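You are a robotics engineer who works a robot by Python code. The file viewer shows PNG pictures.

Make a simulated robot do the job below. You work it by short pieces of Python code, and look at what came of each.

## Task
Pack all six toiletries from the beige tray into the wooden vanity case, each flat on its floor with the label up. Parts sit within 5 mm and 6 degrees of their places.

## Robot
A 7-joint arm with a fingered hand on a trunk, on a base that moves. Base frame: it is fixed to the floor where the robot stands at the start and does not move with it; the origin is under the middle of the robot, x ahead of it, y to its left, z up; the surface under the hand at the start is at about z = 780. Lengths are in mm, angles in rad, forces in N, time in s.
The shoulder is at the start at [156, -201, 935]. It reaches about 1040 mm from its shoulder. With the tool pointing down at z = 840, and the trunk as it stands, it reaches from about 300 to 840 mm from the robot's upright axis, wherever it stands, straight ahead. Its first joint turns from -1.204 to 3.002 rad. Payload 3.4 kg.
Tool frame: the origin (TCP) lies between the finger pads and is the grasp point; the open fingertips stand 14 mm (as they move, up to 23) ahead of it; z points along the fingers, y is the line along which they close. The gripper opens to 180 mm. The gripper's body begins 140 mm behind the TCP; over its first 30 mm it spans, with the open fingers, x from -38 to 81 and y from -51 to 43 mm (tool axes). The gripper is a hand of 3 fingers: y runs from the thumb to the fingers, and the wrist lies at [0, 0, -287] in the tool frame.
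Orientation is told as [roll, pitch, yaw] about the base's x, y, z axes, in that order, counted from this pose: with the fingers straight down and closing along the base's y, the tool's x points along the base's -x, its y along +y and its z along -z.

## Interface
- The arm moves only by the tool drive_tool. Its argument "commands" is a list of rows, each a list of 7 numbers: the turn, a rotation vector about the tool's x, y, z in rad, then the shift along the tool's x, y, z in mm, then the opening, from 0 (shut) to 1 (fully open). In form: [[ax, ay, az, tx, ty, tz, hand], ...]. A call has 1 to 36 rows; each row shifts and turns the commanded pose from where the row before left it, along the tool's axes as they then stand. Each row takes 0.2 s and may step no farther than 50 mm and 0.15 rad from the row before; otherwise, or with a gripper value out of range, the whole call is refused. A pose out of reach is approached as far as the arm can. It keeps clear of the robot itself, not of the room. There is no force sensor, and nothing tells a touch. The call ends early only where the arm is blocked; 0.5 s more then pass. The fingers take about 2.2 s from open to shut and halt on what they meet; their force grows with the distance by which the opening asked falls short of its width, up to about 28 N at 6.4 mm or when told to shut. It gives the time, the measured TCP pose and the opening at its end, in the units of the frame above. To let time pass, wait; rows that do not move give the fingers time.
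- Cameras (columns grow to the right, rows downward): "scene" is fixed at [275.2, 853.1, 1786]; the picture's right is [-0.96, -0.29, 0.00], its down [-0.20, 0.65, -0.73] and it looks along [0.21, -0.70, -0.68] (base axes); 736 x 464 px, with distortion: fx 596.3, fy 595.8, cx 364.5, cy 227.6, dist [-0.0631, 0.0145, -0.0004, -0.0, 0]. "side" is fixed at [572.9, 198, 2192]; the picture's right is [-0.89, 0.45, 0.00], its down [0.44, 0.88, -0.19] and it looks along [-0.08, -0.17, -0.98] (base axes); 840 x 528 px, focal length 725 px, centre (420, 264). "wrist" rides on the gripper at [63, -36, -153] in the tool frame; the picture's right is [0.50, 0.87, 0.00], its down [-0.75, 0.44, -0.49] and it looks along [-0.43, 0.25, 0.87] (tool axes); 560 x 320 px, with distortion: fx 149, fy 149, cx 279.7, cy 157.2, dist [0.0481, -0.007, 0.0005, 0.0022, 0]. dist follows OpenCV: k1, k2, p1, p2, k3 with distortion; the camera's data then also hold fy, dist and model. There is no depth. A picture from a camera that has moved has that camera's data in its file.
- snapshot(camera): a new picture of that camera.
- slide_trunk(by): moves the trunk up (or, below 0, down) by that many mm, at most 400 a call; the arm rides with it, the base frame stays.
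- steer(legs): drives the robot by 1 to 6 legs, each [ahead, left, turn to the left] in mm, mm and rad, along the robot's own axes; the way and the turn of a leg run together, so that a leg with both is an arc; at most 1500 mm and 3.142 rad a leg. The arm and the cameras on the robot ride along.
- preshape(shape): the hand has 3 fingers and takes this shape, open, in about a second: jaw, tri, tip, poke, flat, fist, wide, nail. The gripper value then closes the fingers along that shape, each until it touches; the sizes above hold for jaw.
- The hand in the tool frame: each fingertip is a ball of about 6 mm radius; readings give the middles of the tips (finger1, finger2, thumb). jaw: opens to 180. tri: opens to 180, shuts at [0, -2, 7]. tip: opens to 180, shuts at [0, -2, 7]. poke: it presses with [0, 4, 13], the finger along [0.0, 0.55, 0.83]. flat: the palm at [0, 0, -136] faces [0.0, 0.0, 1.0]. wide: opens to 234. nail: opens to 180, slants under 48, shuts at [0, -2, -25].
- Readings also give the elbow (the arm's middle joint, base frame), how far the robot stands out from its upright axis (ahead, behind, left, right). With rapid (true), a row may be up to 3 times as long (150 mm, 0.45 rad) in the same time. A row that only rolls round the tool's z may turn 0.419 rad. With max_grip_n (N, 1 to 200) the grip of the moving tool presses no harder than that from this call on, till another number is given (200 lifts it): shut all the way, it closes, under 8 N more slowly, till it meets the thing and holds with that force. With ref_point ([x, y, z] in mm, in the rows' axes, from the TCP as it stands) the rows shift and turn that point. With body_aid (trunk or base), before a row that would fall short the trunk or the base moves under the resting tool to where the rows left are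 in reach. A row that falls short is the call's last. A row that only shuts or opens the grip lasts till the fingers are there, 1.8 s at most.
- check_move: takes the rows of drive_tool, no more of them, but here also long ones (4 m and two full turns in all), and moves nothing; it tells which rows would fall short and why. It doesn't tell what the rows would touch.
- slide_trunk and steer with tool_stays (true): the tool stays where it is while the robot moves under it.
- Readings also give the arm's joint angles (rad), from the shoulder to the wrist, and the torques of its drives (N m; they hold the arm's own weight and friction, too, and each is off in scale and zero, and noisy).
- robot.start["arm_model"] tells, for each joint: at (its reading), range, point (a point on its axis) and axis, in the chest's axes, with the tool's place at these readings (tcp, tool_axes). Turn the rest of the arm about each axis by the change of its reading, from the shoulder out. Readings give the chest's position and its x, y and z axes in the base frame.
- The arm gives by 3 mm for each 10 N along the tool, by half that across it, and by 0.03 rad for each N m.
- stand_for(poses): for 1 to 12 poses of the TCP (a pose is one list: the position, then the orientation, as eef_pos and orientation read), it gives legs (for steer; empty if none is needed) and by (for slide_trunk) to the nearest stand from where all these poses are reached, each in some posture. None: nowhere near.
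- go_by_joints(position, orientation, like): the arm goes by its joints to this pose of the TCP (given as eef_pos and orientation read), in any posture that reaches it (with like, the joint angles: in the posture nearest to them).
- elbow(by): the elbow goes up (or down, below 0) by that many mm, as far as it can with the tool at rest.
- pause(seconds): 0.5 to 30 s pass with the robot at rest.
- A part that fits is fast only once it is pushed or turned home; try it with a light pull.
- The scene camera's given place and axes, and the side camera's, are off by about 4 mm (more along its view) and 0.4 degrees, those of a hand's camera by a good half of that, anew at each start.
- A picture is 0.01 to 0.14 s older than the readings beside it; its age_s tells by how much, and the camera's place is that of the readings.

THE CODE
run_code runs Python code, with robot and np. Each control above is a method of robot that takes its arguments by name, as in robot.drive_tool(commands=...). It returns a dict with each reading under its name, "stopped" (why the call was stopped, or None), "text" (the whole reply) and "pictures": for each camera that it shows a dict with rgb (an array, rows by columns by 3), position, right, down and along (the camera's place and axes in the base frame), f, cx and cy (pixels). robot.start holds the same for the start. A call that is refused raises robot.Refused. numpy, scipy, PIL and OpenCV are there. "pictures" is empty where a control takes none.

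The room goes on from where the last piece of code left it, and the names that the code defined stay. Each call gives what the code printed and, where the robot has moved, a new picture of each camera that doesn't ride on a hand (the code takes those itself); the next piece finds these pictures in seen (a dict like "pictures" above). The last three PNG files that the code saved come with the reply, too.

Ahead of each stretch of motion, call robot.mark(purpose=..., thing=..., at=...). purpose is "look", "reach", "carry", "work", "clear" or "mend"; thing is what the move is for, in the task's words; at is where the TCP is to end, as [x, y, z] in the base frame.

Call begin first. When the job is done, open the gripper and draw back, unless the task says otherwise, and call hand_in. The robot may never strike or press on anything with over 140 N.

Request:
begin()

```text
The code runs in /workdir/runs/start0.
time: 0.0
eef_pos: [492.0, -180.6, 1009.3]
orientation: [-0.001, -0.001, 0.001]
finger_gap: 179.9
shape: jaw
fingertips: [[82.2, 48.0, 6.9], [-81.9, 47.8, 6.9], [-0.1, -96.0, 6.6]]
joint angles: [2.834, 0.834, -1.604, 1.719, -0.935, 2.011, 2.59]
joint torques: [16.55, -7.55, 5.9, -4.26, 0.83, -0.08, -0.03]
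elbow: [354.8, -464.9, 1132.3]
trunk travel left (down, up): [-50.0, 492.0]
robot x, y, heading: [-0.8, 0.0, -0.001]
stands out: [604.0, 255.0, 236.0, 543.0]
chest position: [142.4, -4.4, 942.3]
chest axes: [[0.8851, 0.002, -0.4654], [0.0, 1.0, 0.0044], [0.4654, -0.0039, 0.8851]]
at 0 s; pictures: scene, side
```

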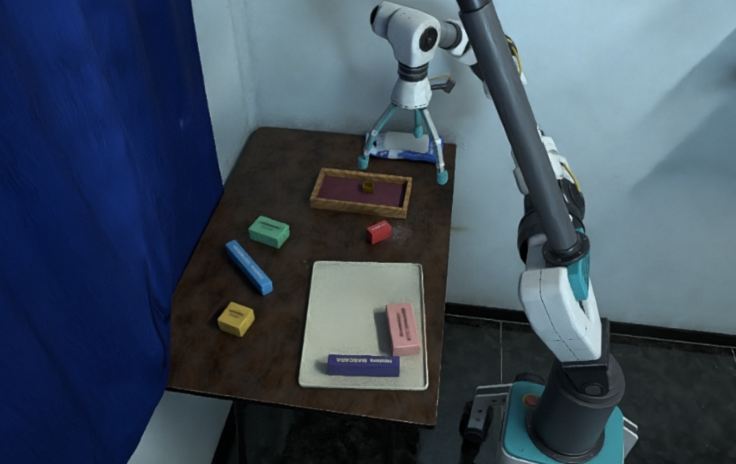

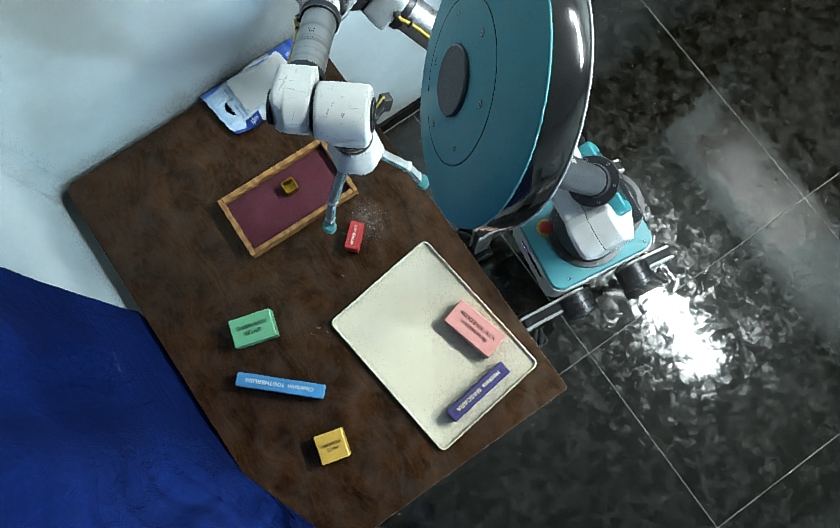

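```python
from PIL import Image
import cv2, json
print(robot.start.keys())
for k,v in robot.start.items():
    if k not in('pictures',): print(k, v)
for k,p in robot.start['pictures'].items():
    print(k,{a:b for a,b in p.items() if a!='rgb'})
w=robot.snapshot(camera='wrist')
print(w['text'])
pw=w['pictures']['wrist']
print({a:b for a,b in pw.items() if a!='rgb'})
def up(img,box,s,name):
    x0,y0,x1,y1=box
    c=img[y0:y1,x0:x1]
    c=cv2.resize(c,None,fx=s,fy=s,interpolation=cv2.INTER_CUBIC)
    Image.fromarray(c).save(name)
S0=robot.start['pictures']
up(S0['scene']['rgb'],(190,140,460,410),4,'a.png')
up(S0['side']['rgb'],(190,120,570,480),3,'b.png')
up(pw['rgb'],(0,0,560,320),2.5,'c.png')
```

```text
dict_keys(['stopped', 'text', 'time', 'eef_pos', 'orientation', 'finger_gap', 'shape', 'fingertips', 'joint angles', 'joint torques', 'elbow', 'trunk travel left (down, up)', 'robot x, y, heading', 'stands out', 'chest position', 'chest axes', 'pictures', 'arm_model'])
stopped None
text time: 0.0
eef_pos: [492.0, -180.6, 1009.3]
orientation: [-0.001, -0.001, 0.001]
finger_gap: 179.9
shape: jaw
fingertips: [[82.2, 48.0, 6.9], [-81.9, 47.8, 6.9], [-0.1, -96.0, 6.6]]
joint angles: [2.834, 0.834, -1.604, 1.719, -0.935, 2.011, 2.59]
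joint torques: [16.55, -7.55, 5.9, -4.26, 0.83, -0.08, -0.03]
elbow: [354.8, -464.9, 1132.3]
trunk travel left (down, up): [-50.0, 492.0]
robot x, y, heading: [-0.8, 0.0, -0.001]
stands out: [604.0, 255.0, 236.0, 543.0]
chest position: [142.4, -4.4, 942.3]
chest axes: [[0.8851, 0.002, -0.4654], [0.0, 1.0, 0.0044], [0.4654, -0.0039, 0.8851]]
time 0.0
eef_pos [492.0, -180.6, 1009.3]
orientation [-0.001, -0.001, 0.001]
finger_gap 179.9
shape jaw
fingertips [[82.2, 48.0, 6.9], [-81.9, 47.8, 6.9], [-0.1, -96.0, 6.6]]
joint angles [2.834, 0.834, -1.604, 1.719, -0.935, 2.011, 2.59]
joint torques [16.55, -7.55, 5.9, -4.26, 0.83, -0.08, -0.03]
elbow [354.8, -464.9, 1132.3]
trunk travel left (down, up) [-50.0, 492.0]
robot x, y, heading [-0.8, 0.0, -0.001]
stands out [604.0, 255.0, 236.0, 543.0]
chest position [142.4, -4.4, 942.3]
chest axes [[0.8851, 0.002, -0.4654], [0.0, 1.0, 0.0044], [0.4654, -0.0039, 0.8851]]
arm_model {'at': [2.83372, 0.83497, -1.60378, 1.71915, -0.93497, 2.01027, 2.59077], 'range': [[-1.15192, 2.96706], [-0.40143, 2.56563], [-2.56563, 2.56563], [0.03491, 2.51327], [-2.86234, 2.86234], [-2.00713, 2.00713], [-3.00197, 3.00197]], 'point': [[14.6, -122.0, -0.7], [14.4, -196.9, -0.4], [37.3, -282.2, 73.9], [98.9, -459.7, 269.6], [131.6, -392.0, 360.6], [135.3, -170.1, 476.8], [161.1, -170.6, 428.3]], 'axis': [[-0.002, -1.0, 0.0039], [0.9546, -0.0031, -0.2979], [0.1984, -0.7393, 0.6435], [-0.9467, 0.0253, 0.321], [0.2215, 0.7748, 0.5921], [-0.7503, 0.5233, -0.4041], [0.4695, -0.0086, -0.8829]], 'slides': [False, False, False, False, False, False, False], 'tcp': [270.2, -172.5, 223.2], 'tool_axes': [[-0.8829, -0.0002, -0.4695], [0.0039, 1.0, -0.0076], [0.4695, -0.0086, -0.8829]]}
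scene {'position': array([ 275.2,  853.1, 1786. ]), 'right': array([-0.9561, -0.2929,  0.    ]), 'down': array([-0.1993,  0.6508, -0.7326]), 'along': array([ 0.2146, -0.7005, -0.6806]), 'f': 596.3, 'cx': 364.5, 'cy': 227.6, 'fy': 595.8, 'dist': array([-0.0631,  0.0145, -0.0004, -0.    ,  0.    ]), 'model': 'radial', 'age_s': 0.023}
wrist {'position': array([ 428.1, -217.9, 1162.7]), 'right': array([-0.5001,  0.866 , -0.0011]), 'down': array([0.754 , 0.4361, 0.4913]), 'along': array([ 0.4259,  0.2449, -0.871 ]), 'f': 149.0, 'cx': 279.7, 'cy': 157.2, 'fy': 149.0, 'dist': array([ 0.0481, -0.007 ,  0.0005,  0.0022,  0.    ]), 'model': 'radial', 'age_s': 0.037}
side {'position': array([ 572.9,  198. , 2192. ]), 'right': array([-0.8932,  0.4497,  0.    ]), 'down': array([ 0.4417,  0.8772, -0.1881]), 'along': array([-0.0846, -0.168 , -0.9821]), 'f': 725.3, 'cx': 420.0, 'cy': 264.0, 'age_s': 0.021}
taken
{'position': array([ 428.1, -217.9, 1162.7]), 'right': array([-0.5001,  0.866 , -0.0011]), 'down': array([0.754 , 0.4361, 0.4913]), 'along': array([ 0.4259,  0.2449, -0.871 ]), 'f': 149.0, 'cx': 279.7, 'cy': 157.2, 'fy': 149.0, 'dist': array([ 0.0481, -0.007 ,  0.0005,  0.0022,  0.    ]), 'model': 'radial', 'age_s': 0.037}
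at 0 s; pictures: a.png, b.png, c.png
```

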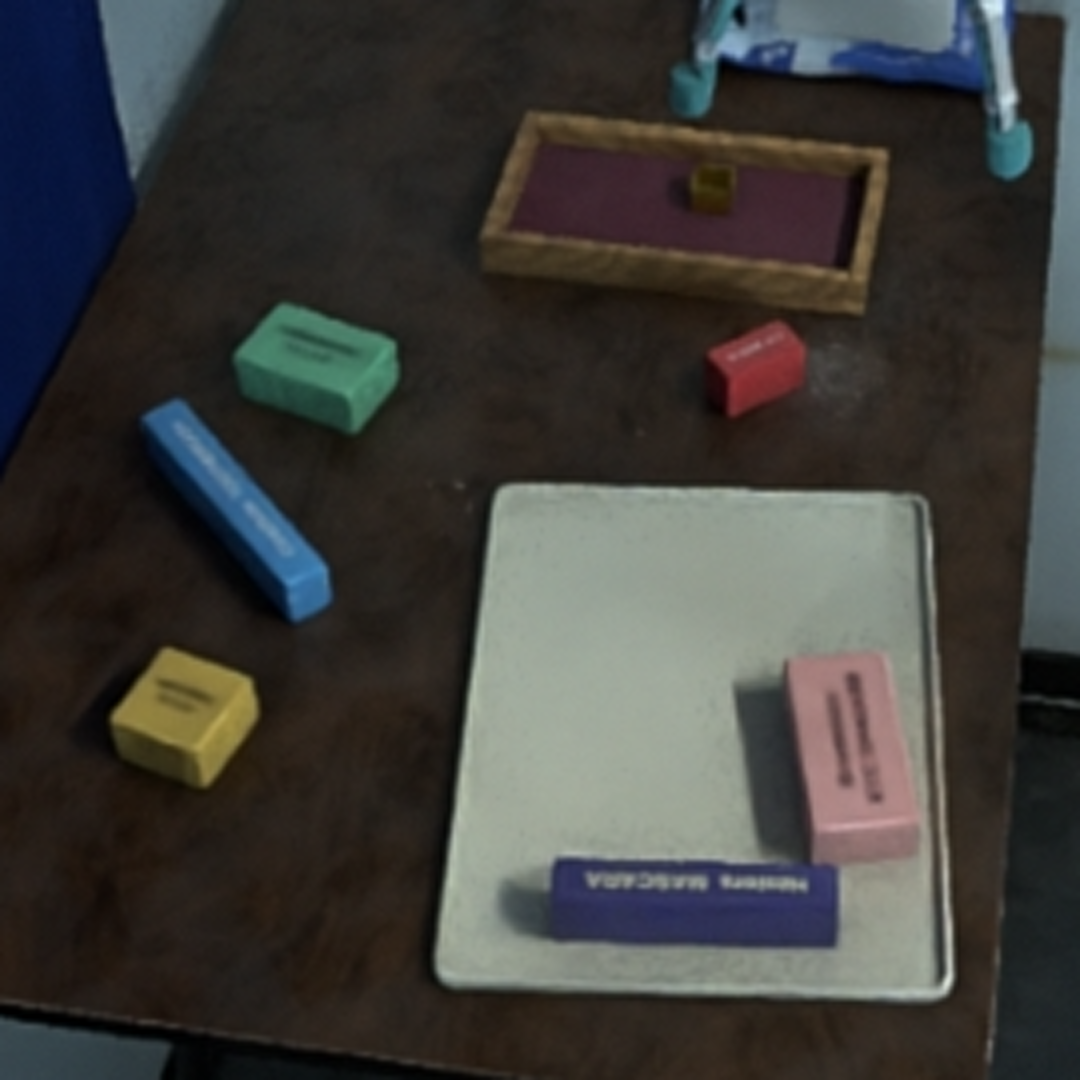

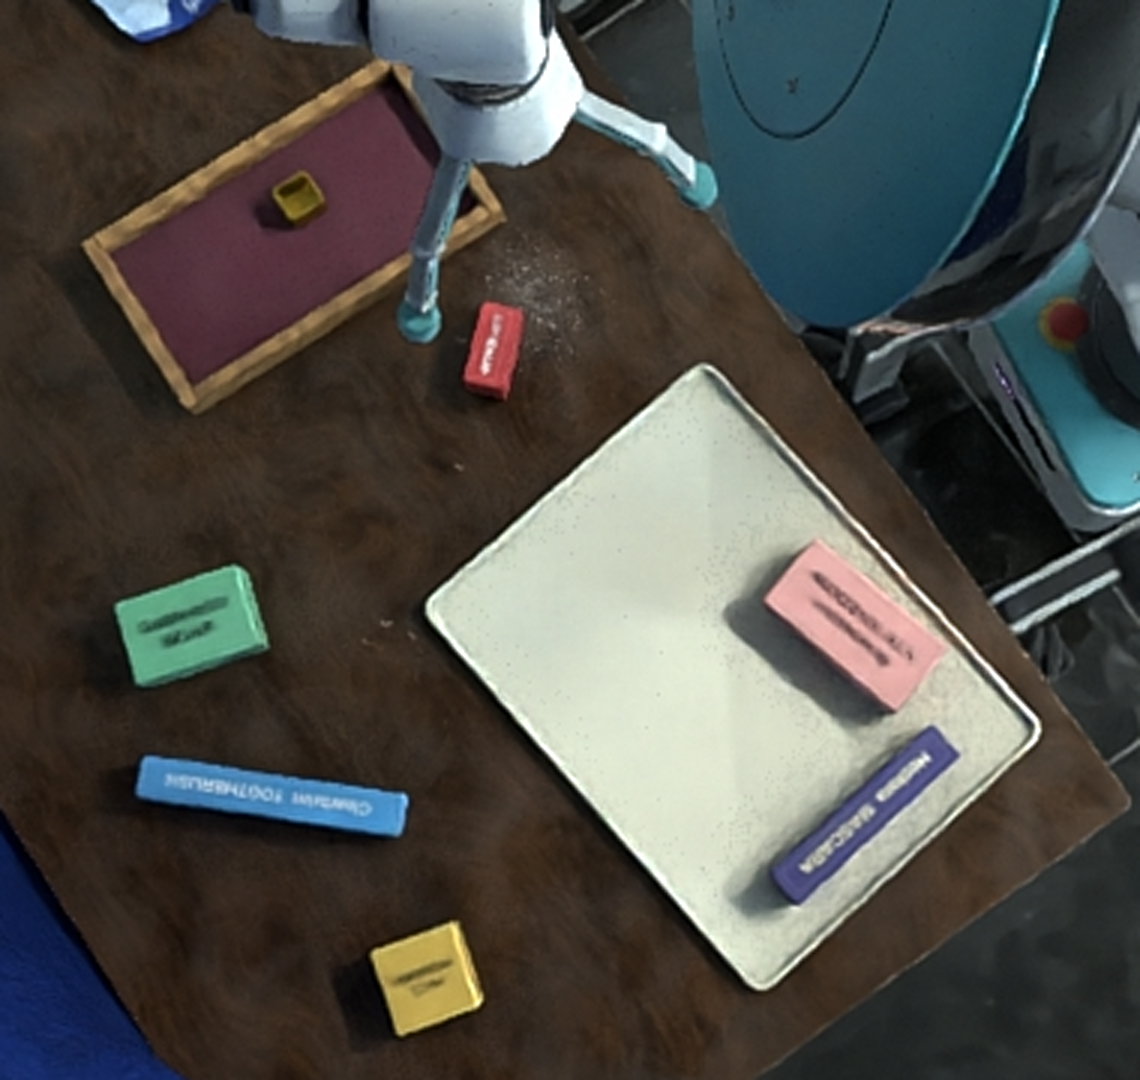

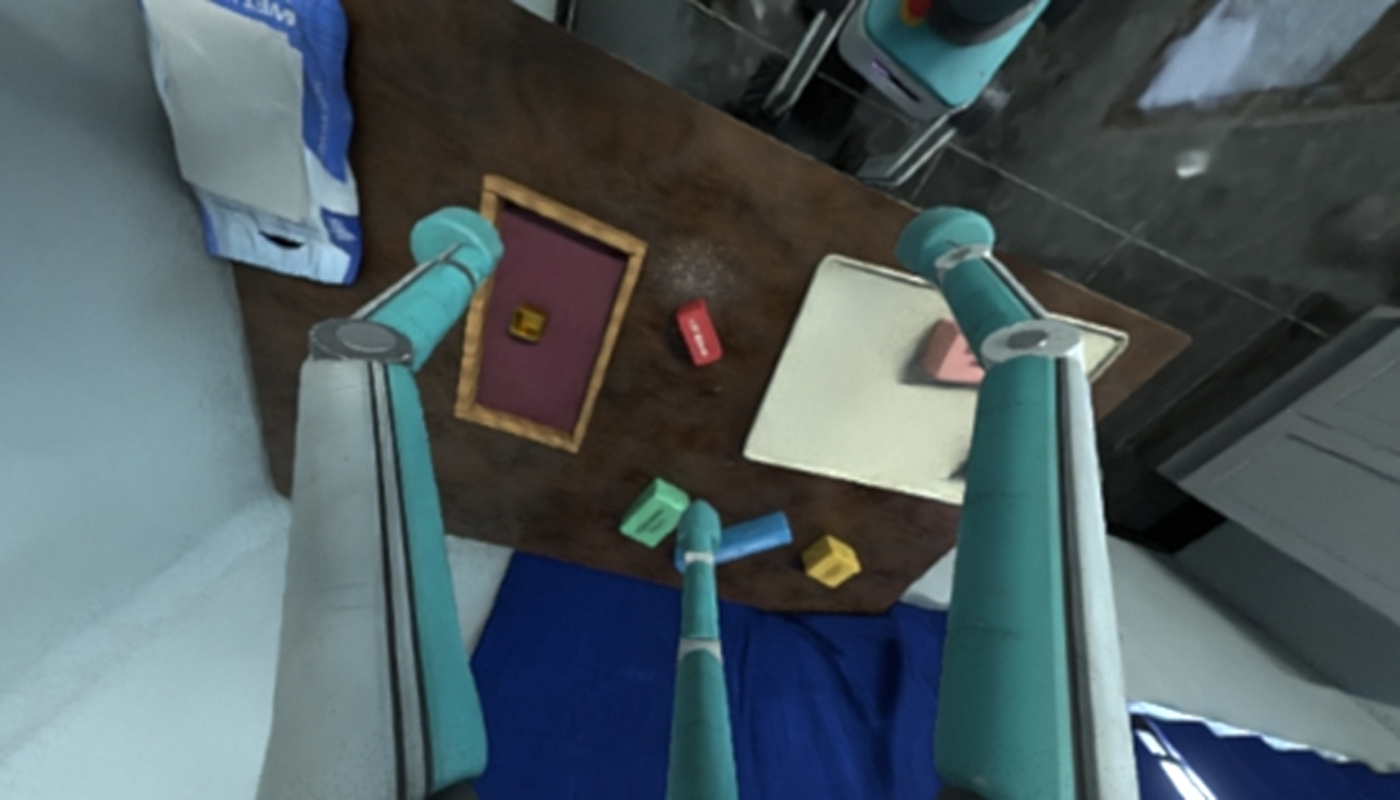

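```python
import os
W0=pw
def camK(p):
    K=np.array([[p['f'],0,p['cx']],[0,p.get('fy',p['f']),p['cy']],[0,0,1.]])
    d=np.array(p.get('dist',np.zeros(5)),float)
    R=np.array([p['right'],p['down'],p['along']],float)
    U,_,Vt=np.linalg.svd(R); R=U@Vt
    return K,d,R,np.array(p['position'],float)
def proj(p,X):
    K,d,R,C=camK(p)
    X=np.atleast_2d(np.array(X,float))
    Y=(X-C)@R.T
    x=Y[:,0]/Y[:,2]; y=Y[:,1]/Y[:,2]
    r2=x*x+y*y
    f=1+d[0]*r2+d[1]*r2**2+d[4]*r2**3
    xd=x*f+2*d[2]*x*y+d[3]*(r2+2*x*x); yd=y*f+d[2]*(r2+2*y*y)+2*d[3]*x*y
    return np.stack([K[0,0]*xd+K[0,2],K[1,1]*yd+K[1,2]],1)
def ray(p,uv):
    K,d,R,C=camK(p)
    uv=np.atleast_2d(np.array(uv,float))
    n=cv2.undistortPointsIter(uv[:,None,:],K,d,None,None,(cv2.TERM_CRITERIA_COUNT|cv2.TERM_CRITERIA_EPS,100,1e-10))[:,0]
    v=np.c_[n,np.ones(len(n))]@R
    return C,v/np.linalg.norm(v,axis=1)[:,None]
def onz(p,uv,z):
    C,v=ray(p,uv)
    return C+v*((z-C[2])/v[:,2])[:,None]
def tri(obs):
    A=np.zeros((3,3));b=np.zeros(3)
    L=[]
    for p,uv in obs:
        C,v=ray(p,uv);v=v[0]
        M=np.eye(3)-np.outer(v,v);A+=M;b+=M@C;L.append((M,C))
    X=np.linalg.solve(A,b)
    return X,[np.linalg.norm(M@(X-C)) for M,C in L]
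def ortho(p,z,x0,x1,y0,y1,s=4,interp=cv2.INTER_CUBIC):
    # image: up = +x, left = +y
    xs=np.arange(x1,x0,-1/s); ys=np.arange(y1,y0,-1/s)
    XX,YY=np.meshgrid(xs,ys,indexing='ij')
    uv=proj(p,np.c_[XX.ravel(),YY.ravel(),np.full(XX.size,z)]).reshape(XX.shape+(2,)).astype(np.float32)
    return cv2.remap(p['rgb'],uv[...,0],uv[...,1],interp)
def gam(im,g=0.7): return (255*(im/255.)**g).astype(np.uint8)
up(gam(S0['side']['rgb']),(210,130,380,265),7,'a.png')
up(gam(S0['scene']['rgb']),(300,155,420,250),10,'b.png')
up(gam(W0['rgb']),(170,60,300,190),8,'c.png')
```

```text
at 0 s; pictures: a.png, b.png, c.png
```

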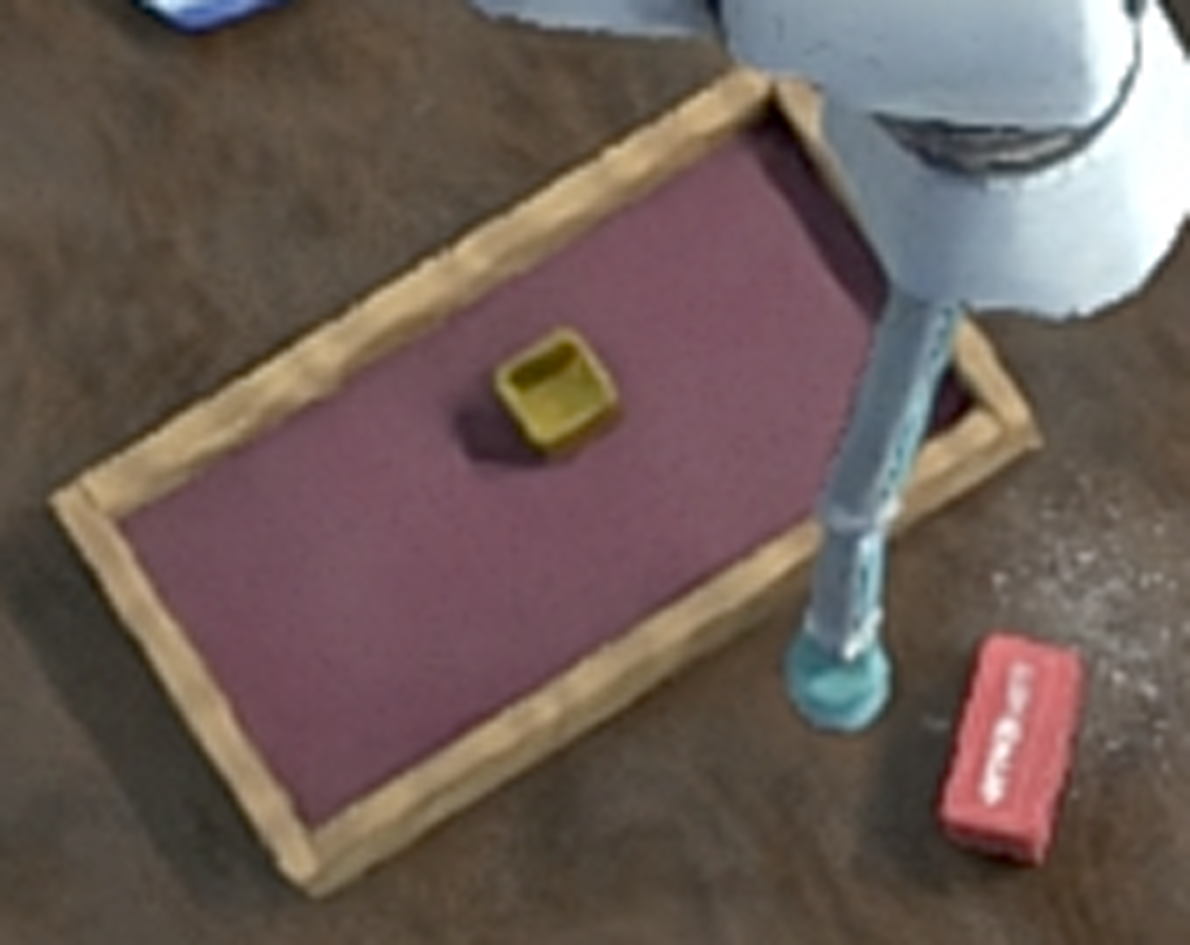

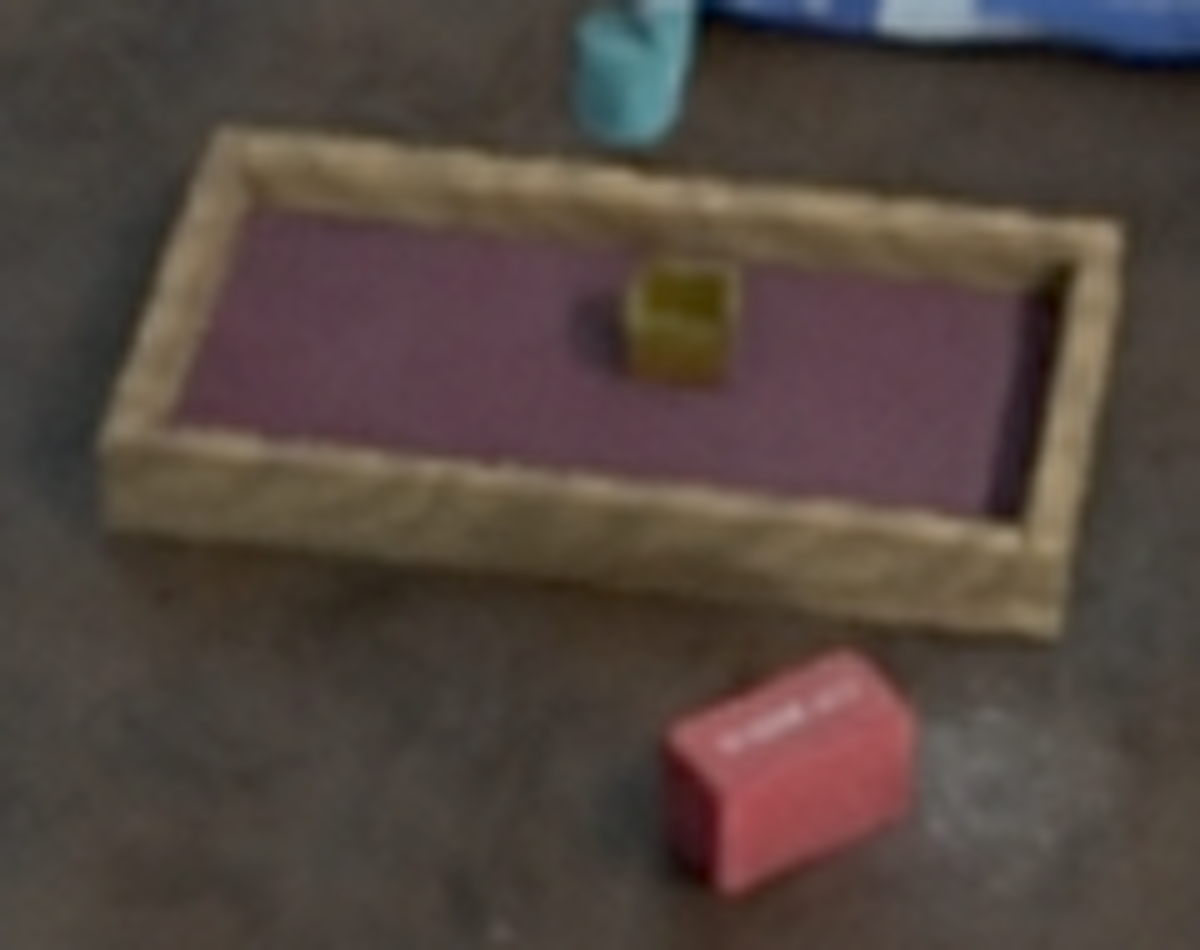

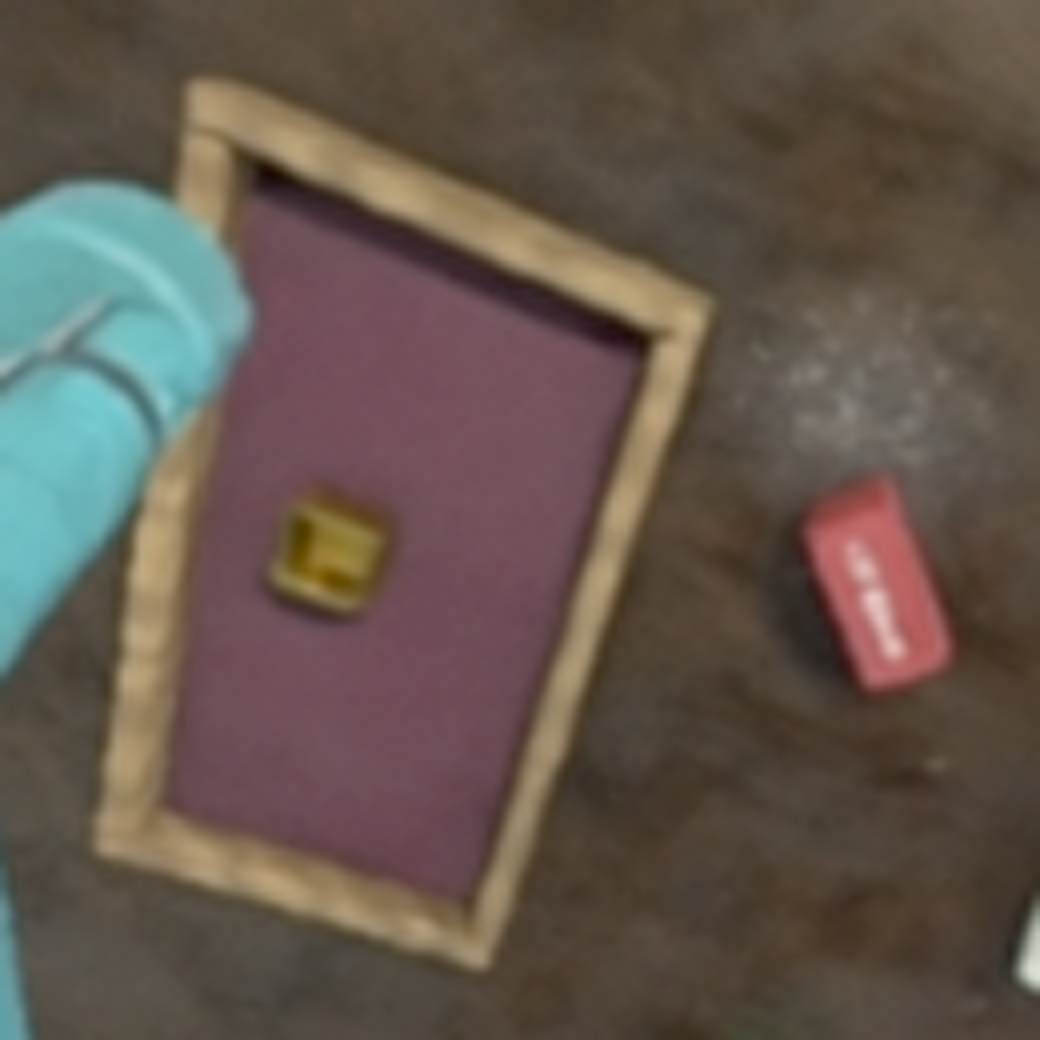

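```python
def avgsnap(cam,n=6):
    ims=[];
    for i in range(n):
        r=robot.snapshot(camera=cam); p=r['pictures'][cam]; ims.append(p['rgb'].astype(float))
    q=dict(p); q['rgb']=np.clip(np.mean(ims,0)+.5,0,255).astype(np.uint8); q['sd']=np.std(ims,0).mean()
    return q
A={c:avgsnap(c) for c in ['scene','side','wrist']}
print({c:A[c]['sd'] for c in A})
def tiles(p,boxes,s,name,cols=3,g=0.8):
    T=[]
    for (x0,y0,w,h) in boxes:
        c=cv2.resize(gam(p['rgb'][y0:y0+h,x0:x0+w],g),None,fx=s,fy=s,interpolation=cv2.INTER_CUBIC)
        T.append(c)
    rows=[np.hstack(T[i:i+cols]) for i in range(0,len(T),cols)]
    Image.fromarray(np.vstack(rows)).save(name)
tiles(A['side'],[(220,295,110,110),(425,290,110,140-30),(280,400,110,110),(425,340,110,110)],6,'a.png',2)
tiles(A['scene'],[(210,205,110,100),(320,290,110,100),(200,270,110,100),(320,170,110,100)],6,'b.png',2)
```

```text
{'scene': np.float64(0.8199425104837724), 'side': np.float64(1.179609240159874), 'wrist': np.float64(5.216699403677748)}
at 0 s; pictures: a.png, b.png
```

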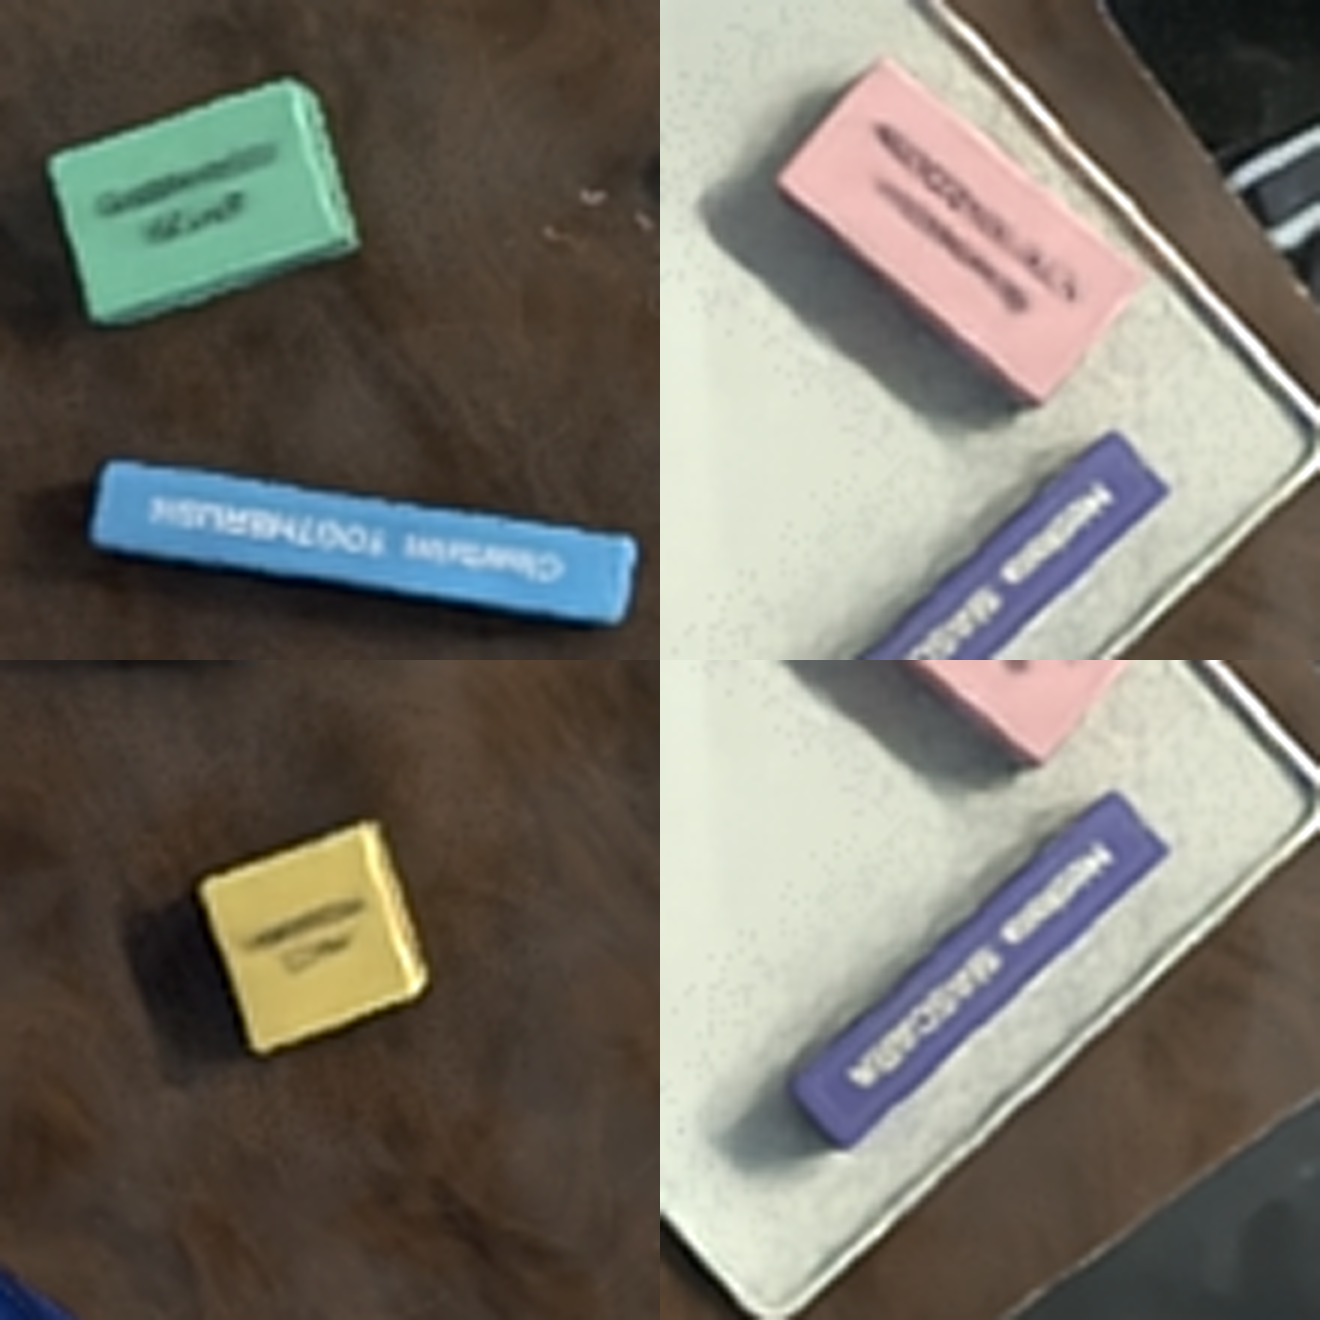

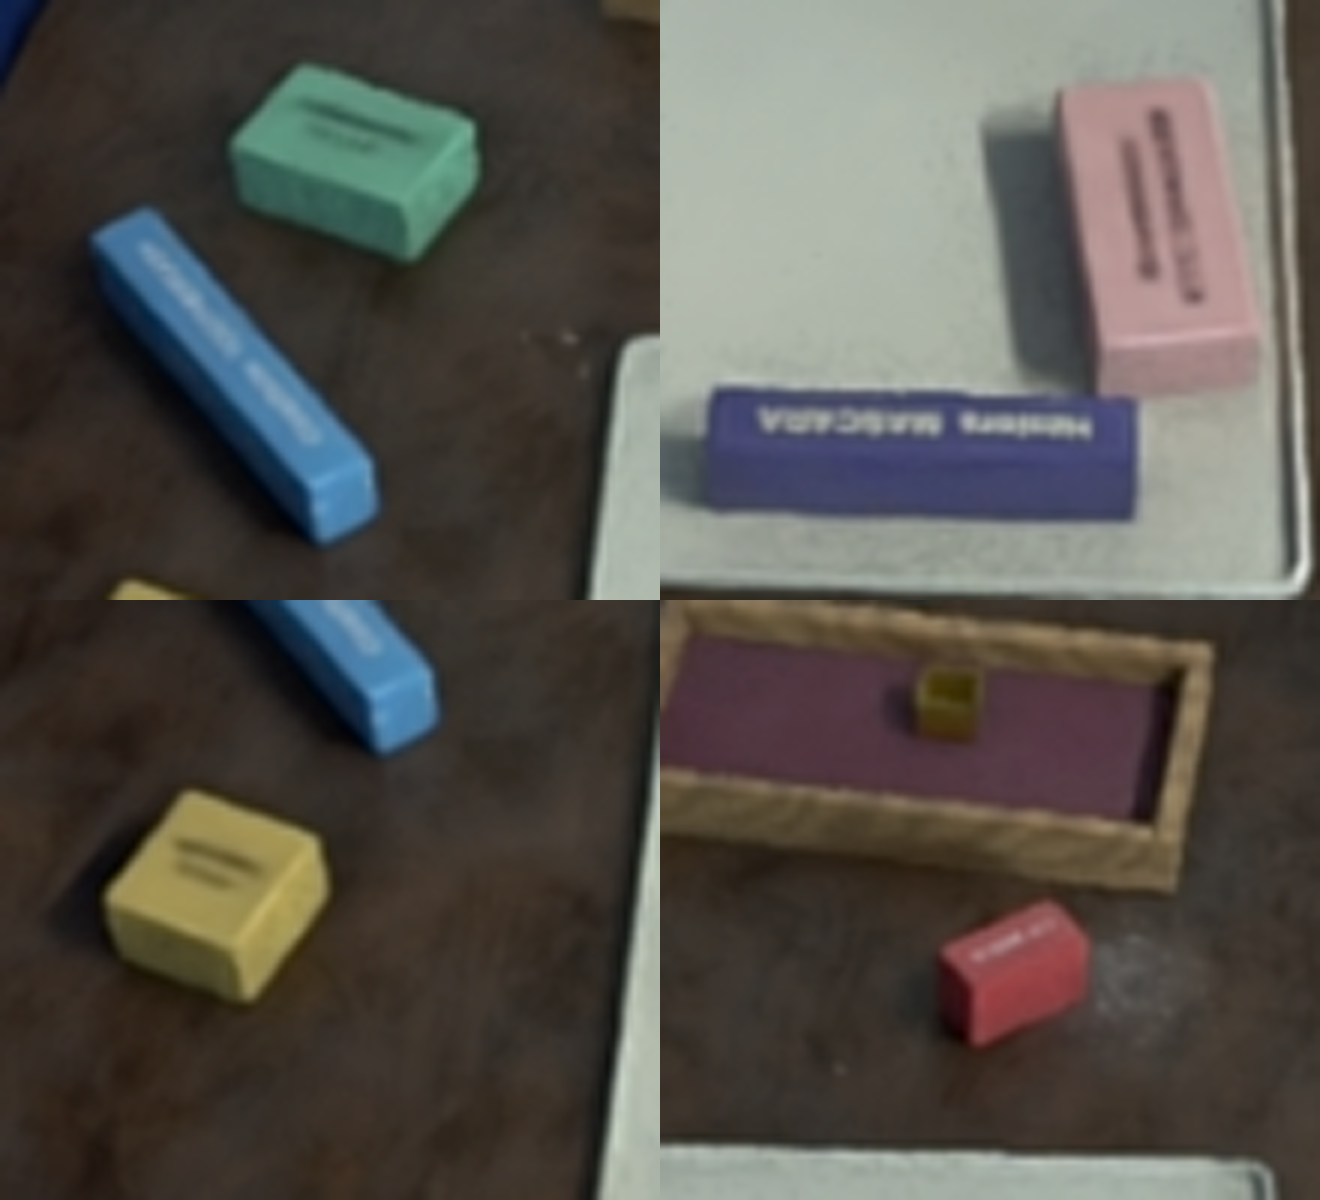

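```python
def px(x,y,x0,y0,s): return ((x+.5)/s-.5+x0,(y+.5)/s-.5+y0)
sd,sc,wr=A['side'],A['scene'],W0
pts={
'green':([(47,157),(295,77),(338,238),(88,318)],(220,295),(0,0),[(302,62),(476,120),(402,203),(228,148)],(210,205),(0,0)),
'blue':([(105,459),(622,535),(610,625),(90,545)],(220,295),(0,0),[(150,205),(375,462),(312,492),(90,238)],(210,205),(0,0)),
'pink':([(885,57),(1143,275),(1042,402),(777,180)],(425,290),(660,0),[(1207,76),(1258,333),(1100,345),(1060,88)],(320,290),(660,0)),
'yellow':([(197,882),(365,822),(415,995),(252,1056)],(280,400),(0,660),[(187,787),(322,838),(235,945),(103,895)],(200,270),(0,600)),
'purple':([(1118,790),(1170,850),(845,1152),(790,1090)],(425,340),(660,660),[(1135,398),(1137,455),(708,447),(712,387)],(320,290),(660,0)),
}
for k,(a,ao,at,b,bo,bt) in pts.items():
    P=[]
    for u,v in zip(a,b):
        X,e=tri([(sd,px(u[0]-at[0],u[1]-at[1],*ao,6)),(sc,px(v[0]-bt[0],v[1]-bt[1],*bo,6))])
        P.append(X); print(k,X.round(1),np.round(e,1))
    P=np.array(P); print('  sides',[np.linalg.norm((P[i]-P[(i+1)%4])[:2]).round(1) for i in range(4)],P.mean(0).round(1))
# case top outer corners
cs_side=[(50,497),(757,58),(1035,418),(303,880)]
cs_scene=[(222,128),(1124,222),(1068,555),(100,440)]
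cs_wr=[(95,852),(190,75),(716,298),(487,970)]
P=[]
for a,b,c in zip(cs_side,cs_scene,cs_wr):
    X,e=tri([(sd,px(*a,210,130,7)),(sc,px(*b,300,155,10))])
    X2,e2=tri([(sd,px(*a,210,130,7)),(sc,px(*b,300,155,10)),(wr,px(*c,170,60,8))])
    print(X.round(1),np.round(e,1),X2.round(1),np.round(e2,1)); P.append(X)
P=np.array(P); print('  sides',[np.linalg.norm((P[i]-P[(i+1)%4])[:2]).round(1) for i in range(4)],P.mean(0).round(1))
P=[]
for a,b,c in zip([(990,632),(1083,652),(1040,840),(942,815)],[(850,650),(912,712),(725,790),(663,730)],[(805,530),(893,498),(955,665),(870,695)]):
    X,e=tri([(sd,px(*a,210,130,7)),(sc,px(*b,300,155,10))])
    X2,e2=tri([(sd,px(*a,210,130,7)),(sc,px(*b,300,155,10)),(wr,px(*c,170,60,8))])
    print(X.round(1),np.round(e,1),X2.round(1),np.round(e2,1)); P.append(X)
P=np.array(P); print('  sides',[np.linalg.norm((P[i]-P[(i+1)%4])[:2]).round(1) for i in range(4)],P.mean(0).round(1))
P=[]
for a,b,c in zip([(492,372),(570,325),(620,398),(543,448)],[(640,255),(742,262),(733,328),(628,320)],[(268,585),(297,500),(392,530),(362,618)]):
    X,e=tri([(sd,px(*a,210,130,7)),(sc,px(*b,300,155,10))])
    print(X.round(1),np.round(e,1)); P.append(X)
P=np.array(P); print('  sides',[np.linalg.norm((P[i]-P[(i+1)%4])[:2]).round(1) for i in range(4)],P.mean(0).round(1))
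```

```text
green [ 829.9 -100.2  830.2] [1.5 1.5]
green [749.6 -88.3 830.6] [1.3 1.3]
green [758.7 -36.  830.7] [1.4 1.4]
green [839.5 -49.3 825.6] [1.3 1.3]
  sides [np.float64(81.2), np.float64(53.1), np.float64(81.9), np.float64(51.8)] [794.4 -68.4 829.3]
blue [851.5  -6.2 830.7] [1.3 1.3]
blue [718.5  86.  824.6] [0.7 0.7]
blue [732.8 109.3 828.6] [0.3 0.3]
blue [866.7  15.5 828.8] [1.2 1.2]
  sides [np.float64(161.9), np.float64(27.3), np.float64(163.6), np.float64(26.5)] [792.4  51.2 828.2]
pink [416.3  62.1 834.1] [1.1 1.1]
pink [375.2 159.  829.6] [1. 1.]
pink [422.4 179.9 831.8] [1.4 1.4]
pink [463.9  81.2 832.8] [0.7 0.7]
  sides [np.float64(105.3), np.float64(51.6), np.float64(107.1), np.float64(51.3)] [419.5 120.6 832.1]
yellow [777.3 164.2 828.5] [1.4 1.4]
yellow [723.4 170.8 827.9] [0.9 0.9]
yellow [731.2 223.7 830.5] [0.3 0.3]
yellow [783.1 217.7 830.5] [0.5 0.5]
  sides [np.float64(54.3), np.float64(53.4), np.float64(52.3), np.float64(53.8)] [753.7 194.1 829.4]
purple [405.9 198.3 834.4] [1.5 1.5]
purple [400.  221.4 837.8] [0.9 0.9]
purple [530.3 257.1 836. ] [0.2 0.2]
purple [537.1 233.3 833.2] [0.6 0.6]
  sides [np.float64(23.9), np.float64(135.2), np.float64(24.7), np.float64(135.9)] [468.3 227.5 835.4]
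[ 753.6 -325.4  827.5] [1.2 1.2] [ 755.5 -334.2  817.8] [4.5 3.6 3.9]
[ 519.2 -355.4  826.5] [2.9 2.9] [ 516.5 -363.4  817.9] [7.2 3.2 7.4]
[ 497.9 -222.9  828.1] [0.2 0.2] [ 495.7 -230.9  817.6] [4.7 5.  6.5]
[ 736.2 -193.2  830.2] [2.4 2.4] [ 738.7 -202.1  817.9] [5.2 5.1 3.8]
  sides [np.float64(236.3), np.float64(134.2), np.float64(240.1), np.float64(133.4)] [ 626.7 -274.2  828.1]
[ 537.3 -171.8  830.9] [1.7 1.7] [ 536.9 -180.1  819.1] [4.6 5.2 4.5]
[ 517.1 -155.   831.1] [2. 2.] [ 516.2 -162.7  819.7] [4.2 5.6 4.8]
[ 550.6 -111.6  835.6] [1.7 1.7] [ 550.6 -119.7  822.6] [4.7 5.5 4.4]
[ 571.5 -130.9  831.8] [1.7 1.7] [ 571.9 -137.7  821.3] [4.1 4.4 3.3]
  sides [np.float64(26.3), np.float64(54.8), np.float64(28.4), np.float64(53.3)] [ 544.2 -142.3  832.3]
[ 629.2 -301.   832. ] [2. 2.]
[ 603.3 -303.3  833.9] [1.3 1.3]
[ 599.2 -278.7  832. ] [0.6 0.6]
[ 625.1 -275.2  831.3] [1.4 1.4]
  sides [np.float64(26.0), np.float64(24.9), np.float64(26.2), np.float64(26.2)] [ 614.2 -289.6  832.3]
at 0 s; pictures: none, as the robot has not moved
```

```python
from scipy.spatial.transform import Rotation as Ro
R0=np.diag([-1.,1,-1])
def Rtool(o): return Ro.from_euler('xyz',o).as_matrix()@R0
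st=robot.start
Rt=Rtool(st['orientation']); tips=np.array(st['eef_pos'])+np.array(st['fingertips'])@Rt.T
print(tips)
def ov(p,box,s,pts=None,lines=None,g=0.8):
    x0,y0,x1,y1=box
    c=cv2.resize(gam(p['rgb'][y0:y1,x0:x1],g),None,fx=s,fy=s,interpolation=cv2.INTER_CUBIC)
    f=lambda uv:((uv-[x0,y0]+.5)*s-.5)
    if pts is not None:
        for X,r in pts:
            uv=f(proj(p,X))[0]
            d=(np.array(X)-p['position'])@p['along']
            cv2.circle(c,tuple(int(round(a*16)) for a in uv),int(r*p['f']/d*s*16),(255,0,0),1,cv2.LINE_AA,4)
    if lines is not None:
        for a,b in lines:
            L=f(proj(p,np.linspace(a,b,8)))
            cv2.polylines(c,[np.round(L*16).astype(np.int32)],False,(255,255,0),1,cv2.LINE_AA,4)
    return c
def sv(c,n): Image.fromarray(c).save(n)
sv(ov(sc,(345,60,465,195),8,[(t,6) for t in tips]),'a.png')
sv(ov(sd,(305,125,445,245),8,[(t,6) for t in tips]),'b.png')
sv(ov(W0,(110,60,450,290),4,[(t,6) for t in tips]),'c.png')
PIE={'blue':(6,1),'purple':(5,1),'pink':(4,2),'green':(3,2),'yellow':(2,2),'red':(2,1)}
sols=[]
def rec(g,left,pl):
    if not left: sols.append(dict(pl)); return
    i,j=np.argwhere(g==0)[0]
    for k in left:
        for (a,b) in {PIE[k],PIE[k][::-1]}:
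            if i+a<=8 and j+b<=4 and (g[i:i+a,j:j+b]==0).all():
                h=g.copy();h[i:i+a,j:j+b]=1
                rec(h,[x for x in left if x!=k],pl+[(k,(int(i),int(j),a,b))])
g=np.zeros((8,4),int);g[3,1]=1
rec(g,list(PIE),[])
for s in sols:
    G=np.full((4,8),'#')
    for k,(i,j,a,b) in s.items(): G[j:j+b,i:i+a]={'blue':'B','purple':'M','pink':'P','green':'G','yellow':'Y','red':'r'}[k]
    print('\n'.join(''.join(r) for r in G[::-1]));print(s);print()
```

```text
[[ 409.75903712 -132.68914099 1002.26980695]
 [ 573.85907282 -132.7250409  1002.43410692]
 [ 492.20251043 -276.60639749 1002.79610654]]
YYBBBBBB
YYrrPPPP
GGG#PPPP
GGGMMMMM
{'green': (0, 0, 3, 2), 'yellow': (0, 2, 2, 2), 'red': (2, 2, 2, 1), 'blue': (2, 3, 6, 1), 'purple': (3, 0, 5, 1), 'pink': (4, 1, 4, 2)}
at 0 s; pictures: a.png, b.png, c.png
```

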